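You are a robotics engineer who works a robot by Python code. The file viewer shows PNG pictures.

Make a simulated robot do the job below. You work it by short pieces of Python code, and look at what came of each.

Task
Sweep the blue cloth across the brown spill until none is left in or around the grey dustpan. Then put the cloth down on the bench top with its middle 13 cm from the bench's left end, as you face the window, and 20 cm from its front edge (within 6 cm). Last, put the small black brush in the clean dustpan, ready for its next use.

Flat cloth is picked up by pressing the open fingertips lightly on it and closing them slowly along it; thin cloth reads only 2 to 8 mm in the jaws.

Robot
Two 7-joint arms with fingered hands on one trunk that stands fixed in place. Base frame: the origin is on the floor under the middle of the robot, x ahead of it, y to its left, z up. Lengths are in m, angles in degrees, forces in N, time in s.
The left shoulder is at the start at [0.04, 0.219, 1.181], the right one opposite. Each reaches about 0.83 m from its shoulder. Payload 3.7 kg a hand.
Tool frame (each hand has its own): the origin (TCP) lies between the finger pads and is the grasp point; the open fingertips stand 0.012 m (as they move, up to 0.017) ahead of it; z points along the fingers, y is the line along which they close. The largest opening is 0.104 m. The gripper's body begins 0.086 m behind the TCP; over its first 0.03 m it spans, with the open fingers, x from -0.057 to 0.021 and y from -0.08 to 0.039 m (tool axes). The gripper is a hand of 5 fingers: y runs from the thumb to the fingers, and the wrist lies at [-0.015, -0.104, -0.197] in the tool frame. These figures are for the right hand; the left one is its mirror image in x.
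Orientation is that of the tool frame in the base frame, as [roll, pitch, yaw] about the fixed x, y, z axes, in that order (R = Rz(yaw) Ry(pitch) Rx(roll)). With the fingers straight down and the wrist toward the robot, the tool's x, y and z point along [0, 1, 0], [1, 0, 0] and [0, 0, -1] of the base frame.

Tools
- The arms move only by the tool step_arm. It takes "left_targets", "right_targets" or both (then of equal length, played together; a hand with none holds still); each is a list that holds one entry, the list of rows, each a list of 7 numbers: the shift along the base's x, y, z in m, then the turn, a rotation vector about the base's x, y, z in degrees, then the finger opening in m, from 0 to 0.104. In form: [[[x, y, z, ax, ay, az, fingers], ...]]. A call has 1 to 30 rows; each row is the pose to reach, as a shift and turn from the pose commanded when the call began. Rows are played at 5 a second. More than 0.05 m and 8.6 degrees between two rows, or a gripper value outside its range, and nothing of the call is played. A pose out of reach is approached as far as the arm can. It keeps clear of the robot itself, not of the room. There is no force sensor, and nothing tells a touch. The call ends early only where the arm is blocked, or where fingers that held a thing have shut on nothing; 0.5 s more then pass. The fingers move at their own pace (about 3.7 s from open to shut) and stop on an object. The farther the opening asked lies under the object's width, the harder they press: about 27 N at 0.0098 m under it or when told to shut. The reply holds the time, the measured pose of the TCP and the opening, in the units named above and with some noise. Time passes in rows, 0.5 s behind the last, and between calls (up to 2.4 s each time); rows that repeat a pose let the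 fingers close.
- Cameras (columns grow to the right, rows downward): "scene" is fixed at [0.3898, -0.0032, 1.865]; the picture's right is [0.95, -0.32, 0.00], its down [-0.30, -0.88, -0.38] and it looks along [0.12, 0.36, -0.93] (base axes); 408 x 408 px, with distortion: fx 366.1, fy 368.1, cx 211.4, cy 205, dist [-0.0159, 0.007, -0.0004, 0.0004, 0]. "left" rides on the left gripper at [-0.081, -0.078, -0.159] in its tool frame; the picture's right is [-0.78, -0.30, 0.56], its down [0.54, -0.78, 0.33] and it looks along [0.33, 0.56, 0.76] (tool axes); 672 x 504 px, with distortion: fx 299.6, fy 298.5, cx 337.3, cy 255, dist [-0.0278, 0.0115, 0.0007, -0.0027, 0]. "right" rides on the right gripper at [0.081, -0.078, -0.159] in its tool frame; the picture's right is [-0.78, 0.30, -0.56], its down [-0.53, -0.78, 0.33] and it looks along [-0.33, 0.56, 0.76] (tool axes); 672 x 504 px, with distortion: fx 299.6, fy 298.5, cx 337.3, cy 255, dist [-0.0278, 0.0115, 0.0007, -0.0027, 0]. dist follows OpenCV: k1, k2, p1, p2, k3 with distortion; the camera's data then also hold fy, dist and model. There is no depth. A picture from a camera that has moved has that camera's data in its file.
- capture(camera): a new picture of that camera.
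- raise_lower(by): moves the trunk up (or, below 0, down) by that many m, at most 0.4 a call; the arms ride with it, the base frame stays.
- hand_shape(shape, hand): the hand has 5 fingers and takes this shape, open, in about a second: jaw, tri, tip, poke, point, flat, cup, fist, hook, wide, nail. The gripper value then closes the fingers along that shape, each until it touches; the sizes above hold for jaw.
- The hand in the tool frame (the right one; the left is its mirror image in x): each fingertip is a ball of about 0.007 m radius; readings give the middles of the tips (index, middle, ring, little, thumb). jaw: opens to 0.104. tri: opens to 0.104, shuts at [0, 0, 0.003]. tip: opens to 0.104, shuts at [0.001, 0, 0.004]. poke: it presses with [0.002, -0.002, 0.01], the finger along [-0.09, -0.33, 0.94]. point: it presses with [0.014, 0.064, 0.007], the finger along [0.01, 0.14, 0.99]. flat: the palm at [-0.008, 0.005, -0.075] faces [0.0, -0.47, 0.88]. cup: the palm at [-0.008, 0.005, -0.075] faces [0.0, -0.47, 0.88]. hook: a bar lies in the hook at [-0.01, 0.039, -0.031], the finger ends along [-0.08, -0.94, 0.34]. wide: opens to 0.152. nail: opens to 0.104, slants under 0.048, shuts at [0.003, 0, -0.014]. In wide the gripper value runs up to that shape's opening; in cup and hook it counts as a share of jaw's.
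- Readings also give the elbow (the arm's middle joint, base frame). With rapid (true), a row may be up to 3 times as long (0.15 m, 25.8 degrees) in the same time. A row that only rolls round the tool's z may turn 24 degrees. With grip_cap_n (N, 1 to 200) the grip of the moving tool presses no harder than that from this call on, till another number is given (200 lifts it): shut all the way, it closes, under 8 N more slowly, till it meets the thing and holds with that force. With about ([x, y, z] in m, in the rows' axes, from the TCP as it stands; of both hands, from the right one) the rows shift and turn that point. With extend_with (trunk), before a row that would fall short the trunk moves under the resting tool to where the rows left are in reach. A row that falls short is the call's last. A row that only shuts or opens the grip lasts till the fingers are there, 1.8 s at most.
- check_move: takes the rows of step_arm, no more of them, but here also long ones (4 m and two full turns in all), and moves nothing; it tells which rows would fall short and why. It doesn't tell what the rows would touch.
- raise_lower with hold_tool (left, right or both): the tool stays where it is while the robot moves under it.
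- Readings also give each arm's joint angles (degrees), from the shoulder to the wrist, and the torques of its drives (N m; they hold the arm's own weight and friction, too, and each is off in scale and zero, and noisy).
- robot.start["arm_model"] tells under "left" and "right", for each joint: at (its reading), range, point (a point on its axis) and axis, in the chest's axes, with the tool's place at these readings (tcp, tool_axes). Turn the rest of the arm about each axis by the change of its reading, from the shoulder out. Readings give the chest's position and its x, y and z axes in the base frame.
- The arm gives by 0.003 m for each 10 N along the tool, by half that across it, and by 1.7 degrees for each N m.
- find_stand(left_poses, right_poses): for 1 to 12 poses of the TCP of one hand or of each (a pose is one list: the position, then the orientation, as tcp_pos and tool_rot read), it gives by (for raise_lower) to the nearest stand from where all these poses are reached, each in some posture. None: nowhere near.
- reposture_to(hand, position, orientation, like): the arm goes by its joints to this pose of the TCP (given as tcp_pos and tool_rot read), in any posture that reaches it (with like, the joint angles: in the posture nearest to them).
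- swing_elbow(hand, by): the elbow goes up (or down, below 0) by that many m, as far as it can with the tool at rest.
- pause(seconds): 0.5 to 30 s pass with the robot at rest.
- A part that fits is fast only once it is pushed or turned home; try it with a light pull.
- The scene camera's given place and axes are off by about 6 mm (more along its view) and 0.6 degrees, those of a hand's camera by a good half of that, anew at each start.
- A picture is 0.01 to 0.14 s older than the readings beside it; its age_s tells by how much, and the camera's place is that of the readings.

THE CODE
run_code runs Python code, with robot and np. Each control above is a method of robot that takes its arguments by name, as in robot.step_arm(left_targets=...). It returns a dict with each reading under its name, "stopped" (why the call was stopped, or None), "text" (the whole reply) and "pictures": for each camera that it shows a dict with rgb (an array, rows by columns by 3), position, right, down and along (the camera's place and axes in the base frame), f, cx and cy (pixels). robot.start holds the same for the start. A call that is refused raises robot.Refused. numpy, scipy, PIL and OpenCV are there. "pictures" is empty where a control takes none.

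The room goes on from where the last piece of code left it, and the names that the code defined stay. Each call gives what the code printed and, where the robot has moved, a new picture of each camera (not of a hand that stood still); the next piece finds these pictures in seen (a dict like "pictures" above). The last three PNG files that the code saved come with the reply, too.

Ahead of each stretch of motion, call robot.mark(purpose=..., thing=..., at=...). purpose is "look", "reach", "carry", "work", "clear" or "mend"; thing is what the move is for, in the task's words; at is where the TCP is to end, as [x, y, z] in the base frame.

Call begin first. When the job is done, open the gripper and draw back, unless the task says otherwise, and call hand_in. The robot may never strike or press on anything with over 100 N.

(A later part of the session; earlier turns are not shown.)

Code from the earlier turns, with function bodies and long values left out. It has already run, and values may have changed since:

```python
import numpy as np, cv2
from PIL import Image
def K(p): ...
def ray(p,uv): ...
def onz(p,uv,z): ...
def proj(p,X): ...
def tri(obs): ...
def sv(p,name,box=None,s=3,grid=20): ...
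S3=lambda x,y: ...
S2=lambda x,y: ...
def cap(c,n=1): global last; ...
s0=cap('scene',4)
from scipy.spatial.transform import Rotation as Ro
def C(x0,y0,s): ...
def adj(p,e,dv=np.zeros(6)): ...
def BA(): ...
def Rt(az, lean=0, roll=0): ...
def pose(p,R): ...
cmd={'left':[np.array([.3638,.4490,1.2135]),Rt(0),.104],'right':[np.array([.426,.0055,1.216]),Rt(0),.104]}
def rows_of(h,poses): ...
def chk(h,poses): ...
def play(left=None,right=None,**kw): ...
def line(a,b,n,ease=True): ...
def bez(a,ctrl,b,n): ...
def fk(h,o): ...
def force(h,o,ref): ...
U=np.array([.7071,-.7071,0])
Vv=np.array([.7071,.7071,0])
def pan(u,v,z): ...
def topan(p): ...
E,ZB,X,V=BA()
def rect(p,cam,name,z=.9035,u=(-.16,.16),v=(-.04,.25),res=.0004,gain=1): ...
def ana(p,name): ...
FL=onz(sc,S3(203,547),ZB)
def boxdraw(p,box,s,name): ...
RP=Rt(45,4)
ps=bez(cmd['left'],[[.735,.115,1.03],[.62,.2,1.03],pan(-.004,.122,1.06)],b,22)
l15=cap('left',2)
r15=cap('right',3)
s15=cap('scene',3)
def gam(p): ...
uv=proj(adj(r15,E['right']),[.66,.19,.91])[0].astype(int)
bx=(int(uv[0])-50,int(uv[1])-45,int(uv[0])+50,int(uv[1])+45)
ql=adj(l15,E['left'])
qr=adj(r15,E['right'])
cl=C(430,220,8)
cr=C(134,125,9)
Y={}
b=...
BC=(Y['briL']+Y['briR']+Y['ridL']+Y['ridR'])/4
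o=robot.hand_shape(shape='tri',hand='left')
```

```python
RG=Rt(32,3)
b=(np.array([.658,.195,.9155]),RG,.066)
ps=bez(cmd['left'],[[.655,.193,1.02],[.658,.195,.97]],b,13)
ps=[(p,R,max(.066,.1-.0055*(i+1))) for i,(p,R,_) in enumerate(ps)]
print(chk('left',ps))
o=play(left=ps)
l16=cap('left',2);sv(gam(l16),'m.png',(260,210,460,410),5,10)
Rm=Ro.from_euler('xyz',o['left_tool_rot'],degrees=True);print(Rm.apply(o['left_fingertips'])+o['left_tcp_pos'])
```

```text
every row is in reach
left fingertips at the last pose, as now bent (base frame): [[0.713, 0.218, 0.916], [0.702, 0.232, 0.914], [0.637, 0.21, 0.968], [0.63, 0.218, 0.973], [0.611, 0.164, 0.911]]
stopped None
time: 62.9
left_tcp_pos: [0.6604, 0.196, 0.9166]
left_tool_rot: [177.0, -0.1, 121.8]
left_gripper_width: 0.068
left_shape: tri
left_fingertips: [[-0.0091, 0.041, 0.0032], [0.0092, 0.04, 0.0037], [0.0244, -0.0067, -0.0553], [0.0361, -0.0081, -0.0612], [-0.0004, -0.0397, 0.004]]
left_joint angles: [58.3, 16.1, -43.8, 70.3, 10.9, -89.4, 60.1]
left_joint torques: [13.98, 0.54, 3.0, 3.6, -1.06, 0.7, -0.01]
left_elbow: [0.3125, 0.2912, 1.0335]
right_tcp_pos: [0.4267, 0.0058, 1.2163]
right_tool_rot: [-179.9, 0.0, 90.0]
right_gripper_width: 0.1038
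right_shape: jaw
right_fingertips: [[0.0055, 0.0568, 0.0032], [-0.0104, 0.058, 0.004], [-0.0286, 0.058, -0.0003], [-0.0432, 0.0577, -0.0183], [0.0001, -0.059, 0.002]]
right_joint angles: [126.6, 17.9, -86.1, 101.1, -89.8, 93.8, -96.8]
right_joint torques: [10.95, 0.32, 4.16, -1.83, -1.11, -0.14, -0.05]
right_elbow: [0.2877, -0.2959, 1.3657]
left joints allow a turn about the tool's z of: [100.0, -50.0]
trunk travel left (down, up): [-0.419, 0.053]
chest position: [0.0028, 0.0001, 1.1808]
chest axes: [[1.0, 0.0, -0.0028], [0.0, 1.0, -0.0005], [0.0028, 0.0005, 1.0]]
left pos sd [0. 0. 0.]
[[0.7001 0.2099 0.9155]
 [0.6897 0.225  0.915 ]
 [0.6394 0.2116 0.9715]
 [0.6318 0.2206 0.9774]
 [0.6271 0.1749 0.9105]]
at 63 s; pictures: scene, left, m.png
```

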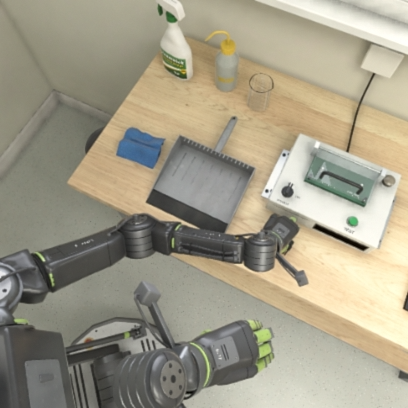

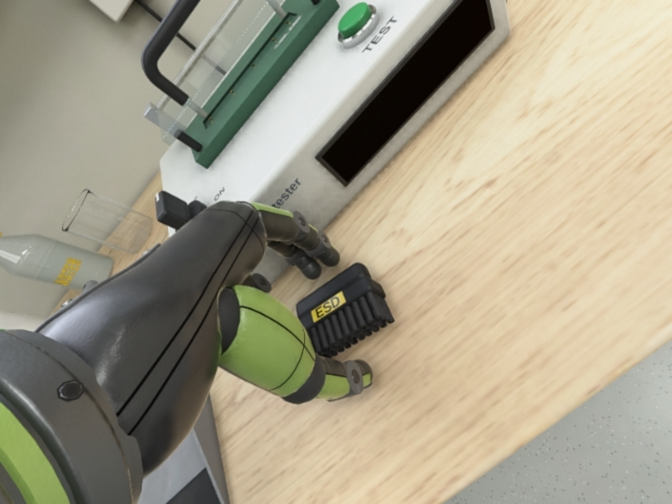

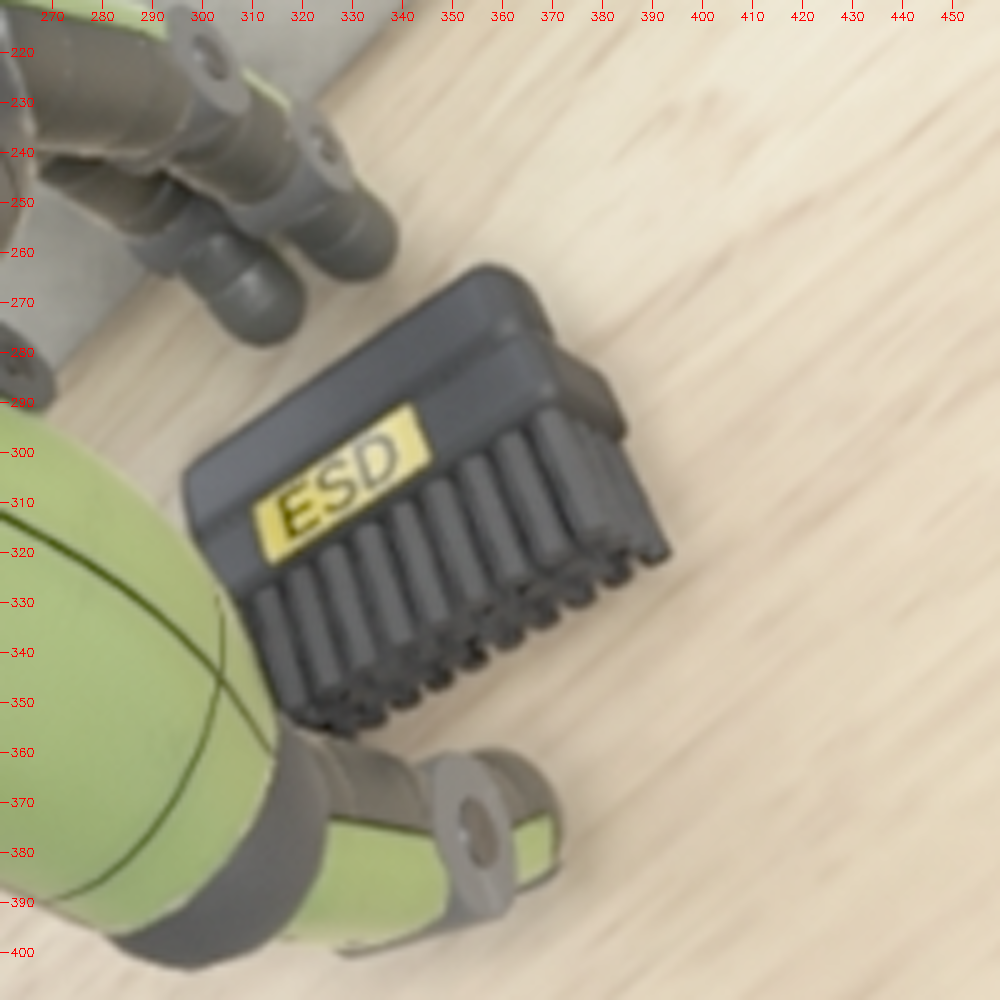

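```python
RG=Rt(32,2);pg=np.array([.6565,.1945,.9143])
ps=[(pg,RG,g) for g in [.06,.054,.048,.042,.036,.036]]
o=play(left=ps,grip_cap_n=15)
l17=cap('left',1);sv(gam(l17),'a.png',(260,210,460,410),4,10)
if o['left_gripper_width']>.037:
    o=play(left=line(cmd['left'],(pg+[0,0,.022],RG,.036),4))
    l18=cap('left',1);sv(gam(l18),'b.png',(260,210,460,410),4,10)
```

```text
stopped None
time: 65.2
left_tcp_pos: [0.6583, 0.1946, 0.9158]
left_tool_rot: [178.0, -0.1, 121.8]
left_gripper_width: 0.0391
left_shape: tri
left_fingertips: [[-0.0081, 0.028, 0.0037], [0.0087, 0.027, 0.0038], [0.0253, -0.0068, -0.0631], [0.0361, -0.0073, -0.0691], [0.0, -0.0257, 0.0029]]
left_joint angles: [58.3, 16.0, -43.4, 70.0, 11.6, -89.7, 59.7]
left_joint torques: [13.33, 0.65, 2.81, 3.53, -0.78, 0.4, -0.02]
left_elbow: [0.3111, 0.2905, 1.0319]
right_tcp_pos: [0.4266, 0.0057, 1.2163]
right_tool_rot: [-179.9, 0.0, 90.0]
right_gripper_width: 0.1038
right_shape: jaw
right_fingertips: [[0.0055, 0.0568, 0.0032], [-0.0104, 0.058, 0.004], [-0.0286, 0.058, -0.0003], [-0.0432, 0.0577, -0.0183], [0.0001, -0.059, 0.002]]
right_joint angles: [126.6, 17.9, -86.1, 101.1, -89.8, 93.8, -96.8]
right_joint torques: [10.83, 1.12, 4.01, -2.0, -1.08, -0.06, 0.05]
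right_elbow: [0.2877, -0.2959, 1.3657]
left joints allow a turn about the tool's z of: [100.0, -50.0]
trunk travel left (down, up): [-0.419, 0.053]
chest position: [0.0027, -0.0, 1.1808]
chest axes: [[1.0, 0.0, -0.0027], [0.0, 1.0, -0.0004], [0.0027, 0.0004, 1.0]]
stopped None
time: 66.3
left_tcp_pos: [0.6575, 0.1956, 0.9369]
left_tool_rot: [178.0, 0.0, 121.7]
left_gripper_width: 0.0398
left_shape: tri
left_fingertips: [[-0.0094, 0.0284, 0.0039], [0.0082, 0.0265, 0.004], [0.0258, -0.0045, -0.0644], [0.037, -0.0059, -0.0697], [-0.0002, -0.0277, 0.0034]]
left_joint angles: [60.6, 16.7, -44.1, 71.2, 13.6, -92.1, 59.7]
left_joint torques: [13.99, 1.07, 3.34, 3.76, -0.94, 0.64, -0.01]
left_elbow: [0.3153, 0.2978, 1.0425]
right_tcp_pos: [0.4267, 0.0058, 1.2163]
right_tool_rot: [-179.9, 0.0, 90.0]
right_gripper_width: 0.1038
right_shape: jaw
right_fingertips: [[0.0055, 0.0568, 0.0032], [-0.0104, 0.058, 0.004], [-0.0286, 0.058, -0.0003], [-0.0432, 0.0577, -0.0183], [0.0001, -0.059, 0.002]]
right_joint angles: [126.6, 17.9, -86.1, 101.1, -89.8, 93.8, -96.8]
right_joint torques: [11.08, 1.07, 3.9, -2.15, -1.08, -0.12, 0.06]
right_elbow: [0.2853, -0.3004, 1.3682]
left joints allow a turn about the tool's z of: [110.0, -50.0]
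trunk travel left (down, up): [-0.419, 0.053]
chest position: [0.0029, -0.0, 1.1809]
chest axes: [[1.0, 0.0, -0.0029], [0.0, 1.0, -0.0004], [0.0029, 0.0004, 1.0]]
at 66 s; pictures: scene, left, a.png, b.png
```

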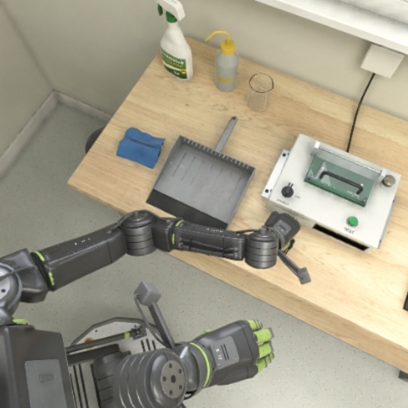

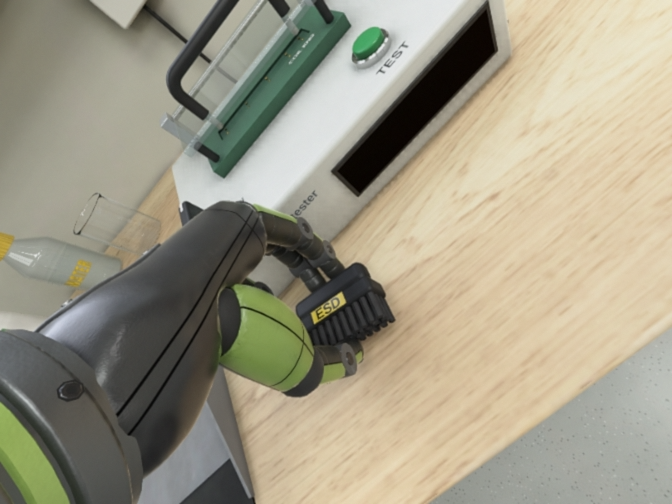

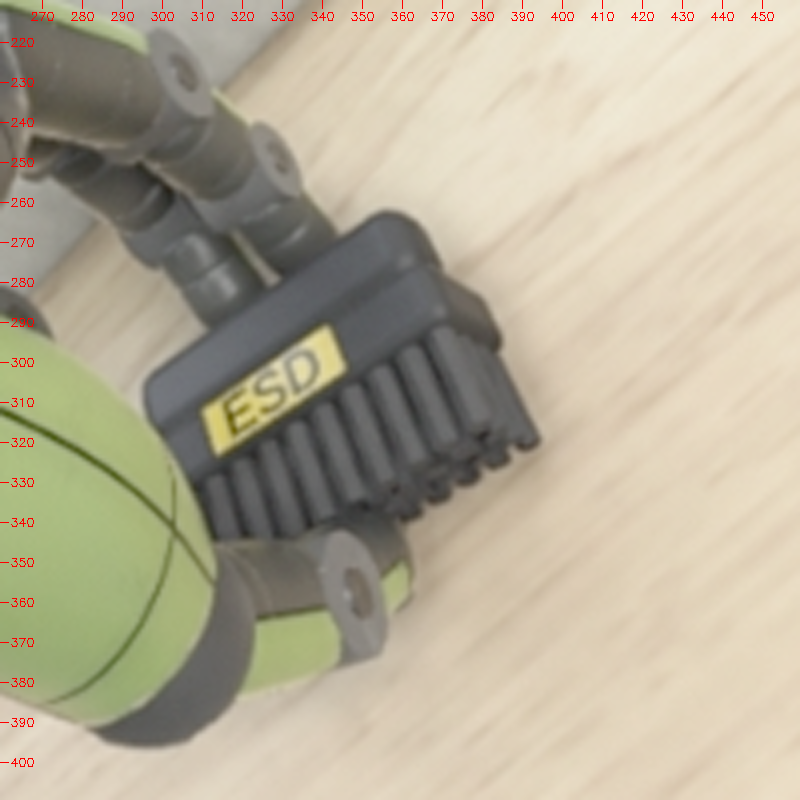

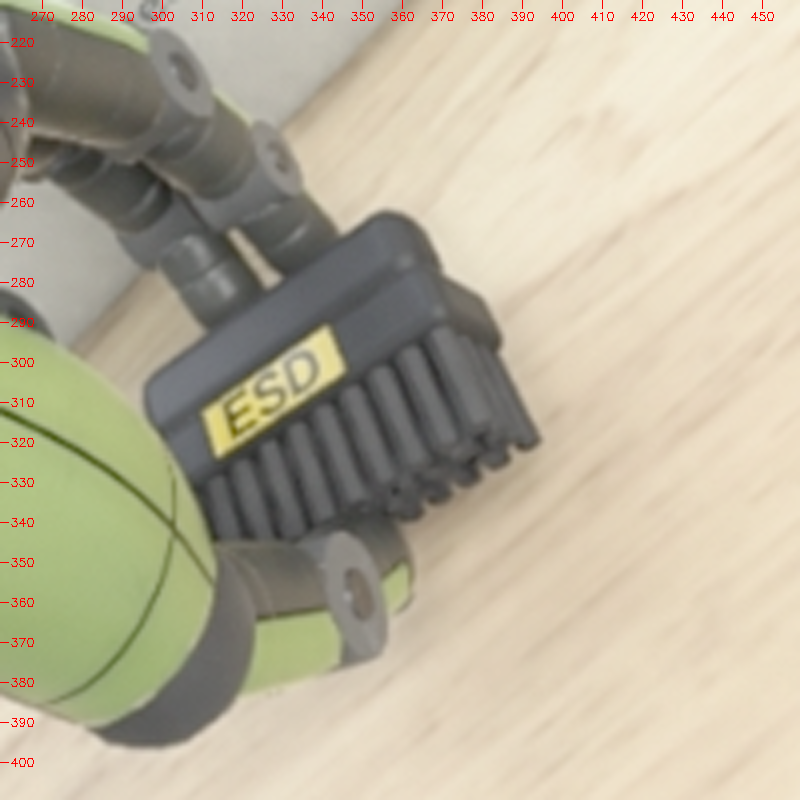

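```python
RP=Rt(45,2)
b=(pan(0,.125,.9175),RP,.036)
ps=bez(cmd['left'],[pan(.255,.05,.99),pan(.1,.04,.985),pan(0,.12,1.0),pan(0,.125,.97)],b,22)
print(chk('left',ps))
for p in ps: print(topan(p[0]))
robot.mark(purpose='carry',thing='small black brush',at=b[0].tolist())
o=play(left=ps)
l19=cap('left',2);sv(gam(l19),'b.png',(260,210,460,410),4,10);_=rect(l19,'left','c.png',gain=2)
```

```text
every row is in reach
left fingertips at the last pose, as now bent (base frame): [[0.545, 0.445, 0.915], [0.531, 0.457, 0.915], [0.496, 0.445, 0.983], [0.486, 0.452, 0.988], [0.499, 0.413, 0.914]]
[0.2649 0.0558 0.9414]
[0.2609 0.0549 0.9477]
[0.2536 0.054  0.9545]
[0.2422 0.0534 0.9613]
[0.2263 0.0535 0.9677]
[0.2063 0.0546 0.9732]
[0.1828 0.0572 0.9778]
[0.157  0.0615 0.9813]
[0.1302 0.0674 0.9836]
[0.1039 0.0747 0.9847]
[0.0794 0.083  0.9845]
[0.0578 0.0916 0.9829]
[0.0398 0.0999 0.9797]
[0.0257 0.1073 0.9751]
[0.0153 0.1134 0.9692]
[0.0083 0.1181 0.962 ]
[0.004  0.1213 0.954 ]
[0.0016 0.1233 0.9455]
[0.0005 0.1244 0.9371]
[0.0001 0.1248 0.9293]
[0.     0.125  0.9226]
[-0.      0.125   0.9175]
stopped None
time: 71.2
left_tcp_pos: [0.5177, 0.4314, 0.9196]
left_tool_rot: [178.1, -0.1, 135.0]
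left_gripper_width: 0.0399
left_shape: tri
left_fingertips: [[-0.0094, 0.0284, 0.0039], [0.0082, 0.0265, 0.004], [0.0258, -0.0045, -0.0644], [0.037, -0.0059, -0.0697], [-0.0004, -0.0267, 0.0033]]
left_joint angles: [33.1, 51.0, -22.5, 101.2, 23.7, -94.0, 61.4]
left_joint torques: [8.0, 5.0, 3.59, 2.67, -0.59, 0.59, 0.03]
left_elbow: [0.1694, 0.4641, 1.0255]
right_tcp_pos: [0.4262, 0.0062, 1.2165]
right_tool_rot: [-179.9, 0.1, 90.0]
right_gripper_width: 0.1038
right_shape: jaw
right_fingertips: [[0.0055, 0.0568, 0.0032], [-0.0104, 0.058, 0.004], [-0.0286, 0.058, -0.0003], [-0.0432, 0.0577, -0.0183], [0.0001, -0.059, 0.002]]
right_joint angles: [126.4, 18.0, -86.2, 101.1, -89.9, 93.6, -96.9]
right_joint torques: [10.68, 0.32, 3.83, -2.42, -1.15, -0.21, -0.02]
right_elbow: [0.285, -0.2995, 1.3672]
left joints allow a turn about the tool's z of: [160.0, -130.0]
trunk travel left (down, up): [-0.419, 0.053]
chest position: [0.002, 0.0022, 1.1817]
chest axes: [[1.0, 0.0001, -0.0016], [-0.0001, 1.0, -0.0013], [0.0016, 0.0013, 1.0]]
left pos sd [0. 0. 0.]
at 71 s; pictures: scene, left, b.png, c.png
```

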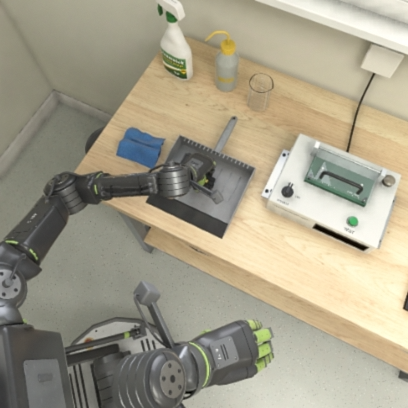

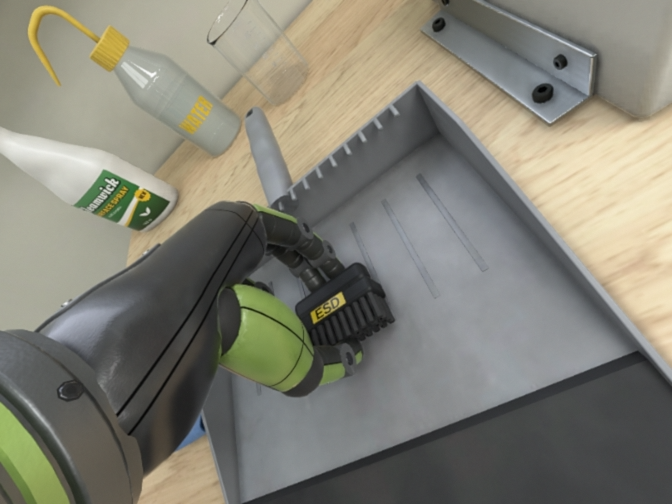

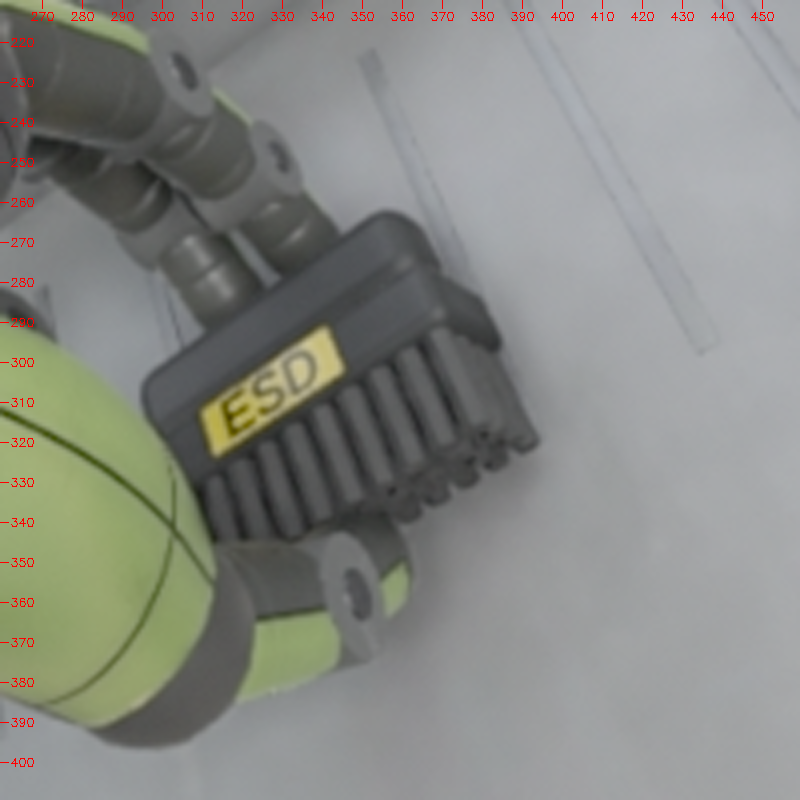

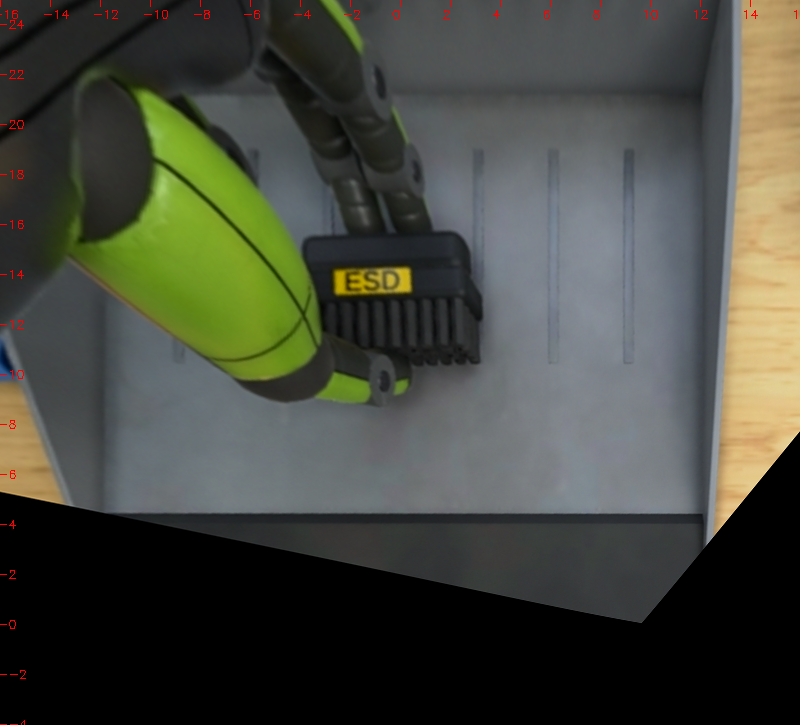

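```python
pe=pan(-.13,.08,1.12)
robot.mark(purpose='clear',thing='small black brush',at=pe.tolist())
p=pan(0,.125,.9168)
ps=[(p,RP,g) for g in [.041,.047,.053,.059,.064]]
ps+=bez(ps[-1],[pan(0,.125,1.0),pan(-.02,.125,1.06)],(pe,Rt(40,6),.09),13)
print(chk('left',ps))
o=play(left=ps)
l20=cap('left',3);s20=cap('scene',3)
sv(l20,'l.png',None,2)
Image.fromarray(np.hstack([cv2.resize(a['rgb'].astype(np.uint8)[:300,50:],None,fx=2,fy=2,interpolation=cv2.INTER_CUBIC) for a in (s0,s20)])).save('s.png')
_=rect(l20,'left','c.png',u=(-.38,.22),v=(-.08,.3),res=.0005,gain=2)
a=s20['rgb'];m=(a[...,2]>a[...,0]+40);ys,xs=np.nonzero(m[100:190,100:180]);cc=onz(V['s0'],(xs.mean()+100,ys.mean()+100),ZB+.008);print('cloth',(cc-FL)@U,(cc-FL)@Vv)
```

```text
every row is in reach
left fingertips at the last pose, as now bent (base frame): [[0.422, 0.503, 1.12], [0.41, 0.516, 1.12], [0.37, 0.504, 1.185], [0.361, 0.511, 1.19], [0.375, 0.475, 1.115]]
stopped None
time: 76.5
left_tcp_pos: [0.3952, 0.4932, 1.1197]
left_tool_rot: [174.0, 0.0, 130.1]
left_gripper_width: 0.089
left_shape: tri
left_fingertips: [[-0.0091, 0.0519, 0.0042], [0.0082, 0.0516, 0.0042], [0.0249, -0.0067, -0.056], [0.0366, -0.0081, -0.0619], [0.0005, -0.0529, 0.0031]]
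left_joint angles: [16.8, 80.2, 16.4, 119.3, 56.6, -103.2, 54.4]
left_joint torques: [5.77, 8.87, 4.25, -0.64, -1.0, 0.93, 0.01]
left_elbow: [0.0739, 0.5339, 1.1408]
right_tcp_pos: [0.4267, 0.0063, 1.2163]
right_tool_rot: [-179.9, 0.1, 90.0]
right_gripper_width: 0.1038
right_shape: jaw
right_fingertips: [[0.0055, 0.0568, 0.0032], [-0.0104, 0.058, 0.004], [-0.0286, 0.058, -0.0003], [-0.0432, 0.0577, -0.0183], [0.0001, -0.059, 0.002]]
right_joint angles: [126.3, 18.1, -86.2, 101.1, -90.0, 93.6, -97.0]
right_joint torques: [10.29, 1.03, 4.31, -2.35, -1.15, -0.19, -0.07]
right_elbow: [0.2895, -0.2986, 1.366]
left joints allow a turn about the tool's z of: [120.0, -140.0]
trunk travel left (down, up): [-0.419, 0.053]
chest position: [0.0001, 0.0026, 1.1818]
chest axes: [[1.0, 0.0, -0.0014], [0.0, 1.0, -0.0019], [0.0014, 0.0019, 1.0]]
left pos sd [0. 0. 0.]
scene pos sd [0. 0. 0.]
cloth 0.15639472206019706 0.19331353525436823
at 77 s; pictures: scene, left, l.png, s.png, c.png
```

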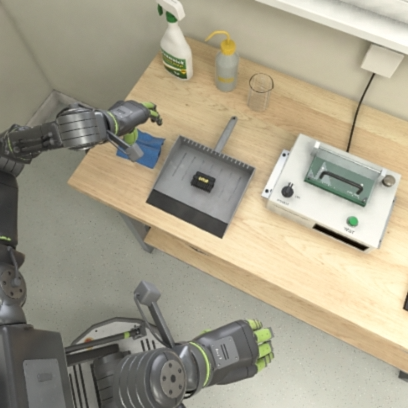

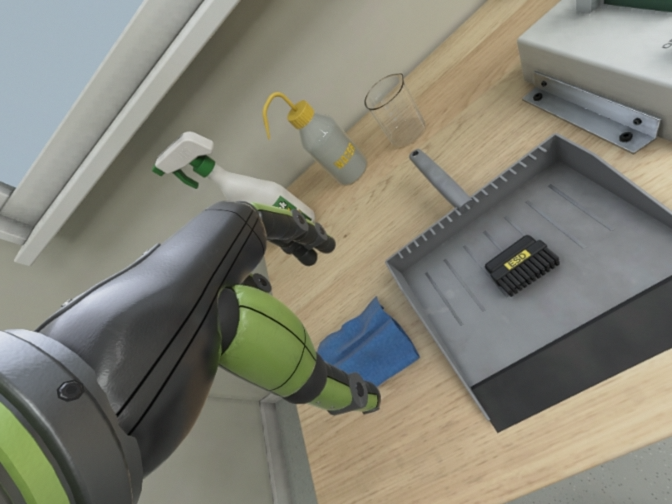

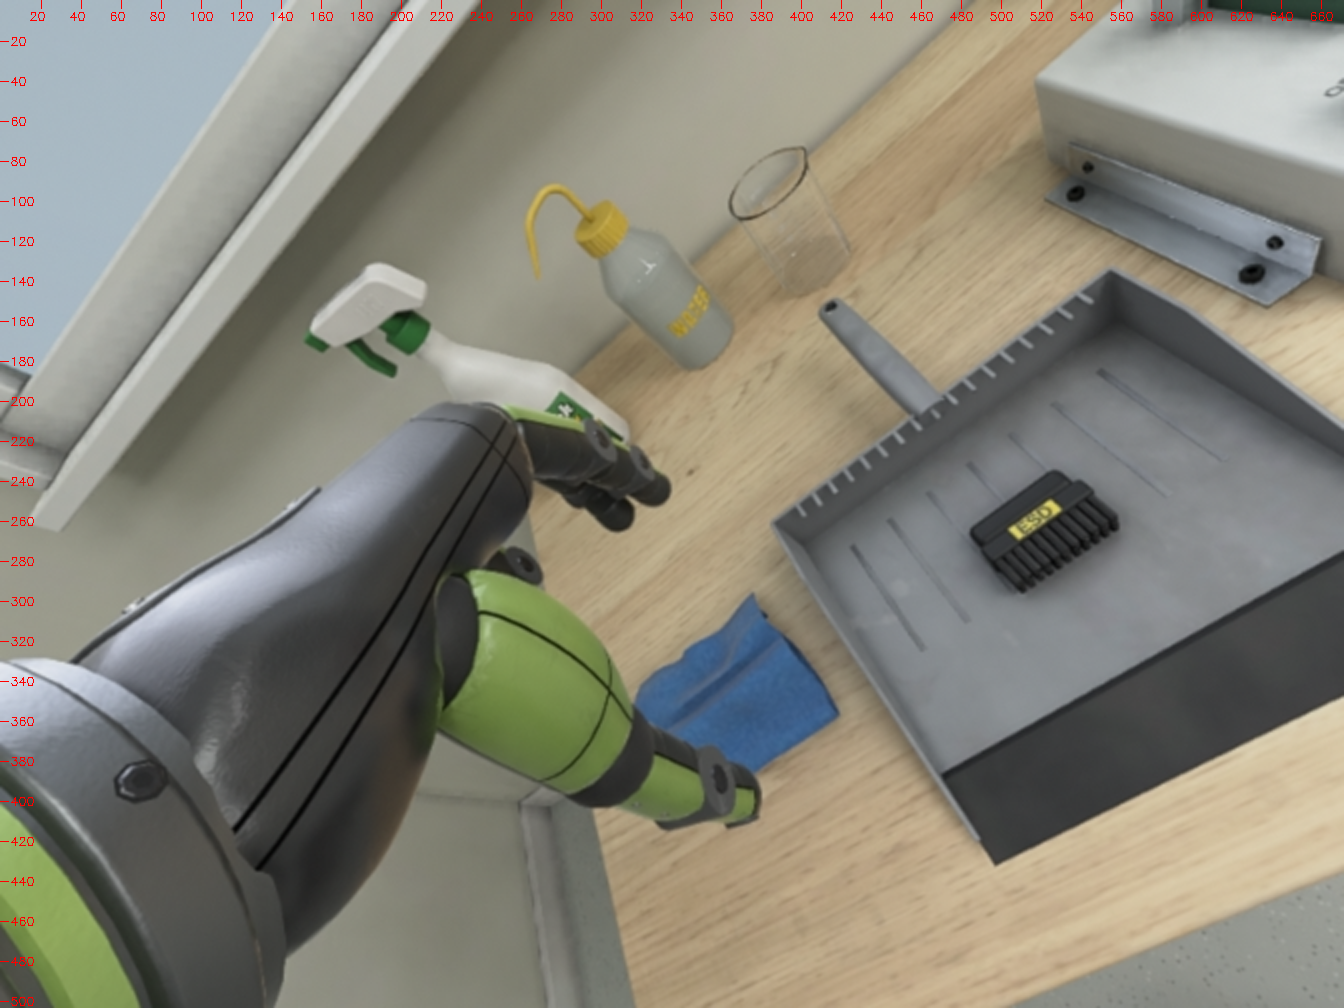

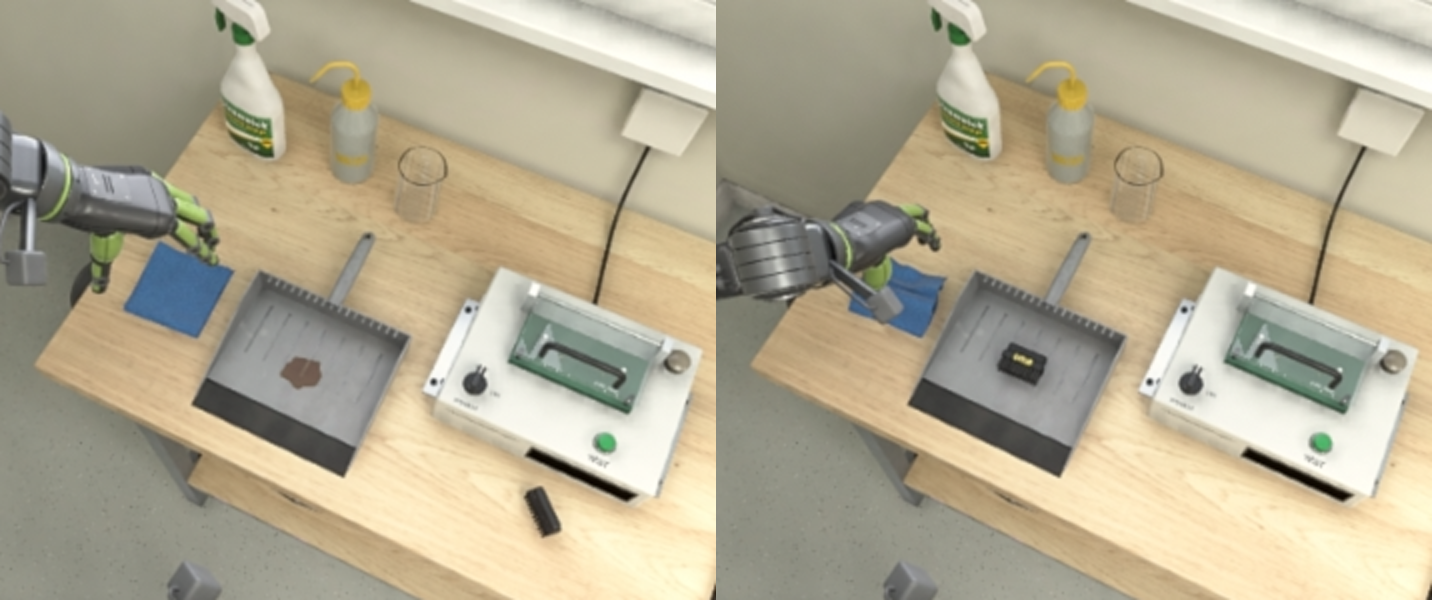

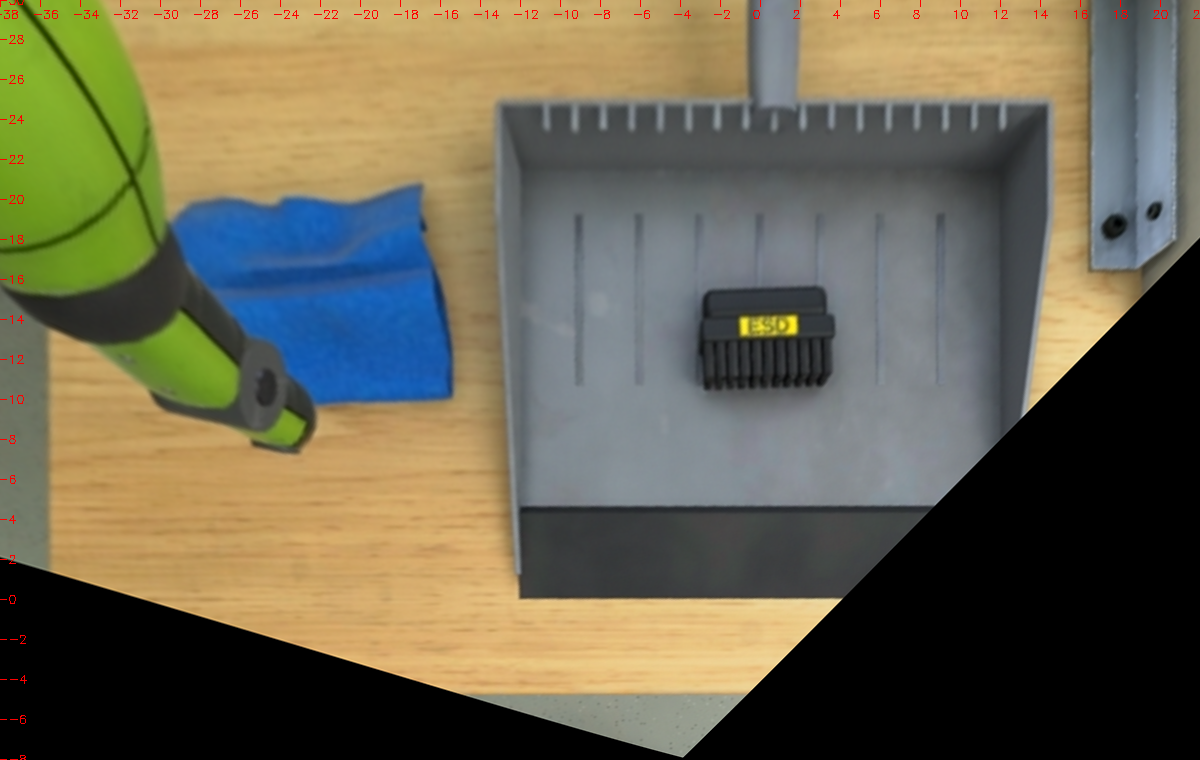

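Request:
hand_in()

```text
Handed in.
```

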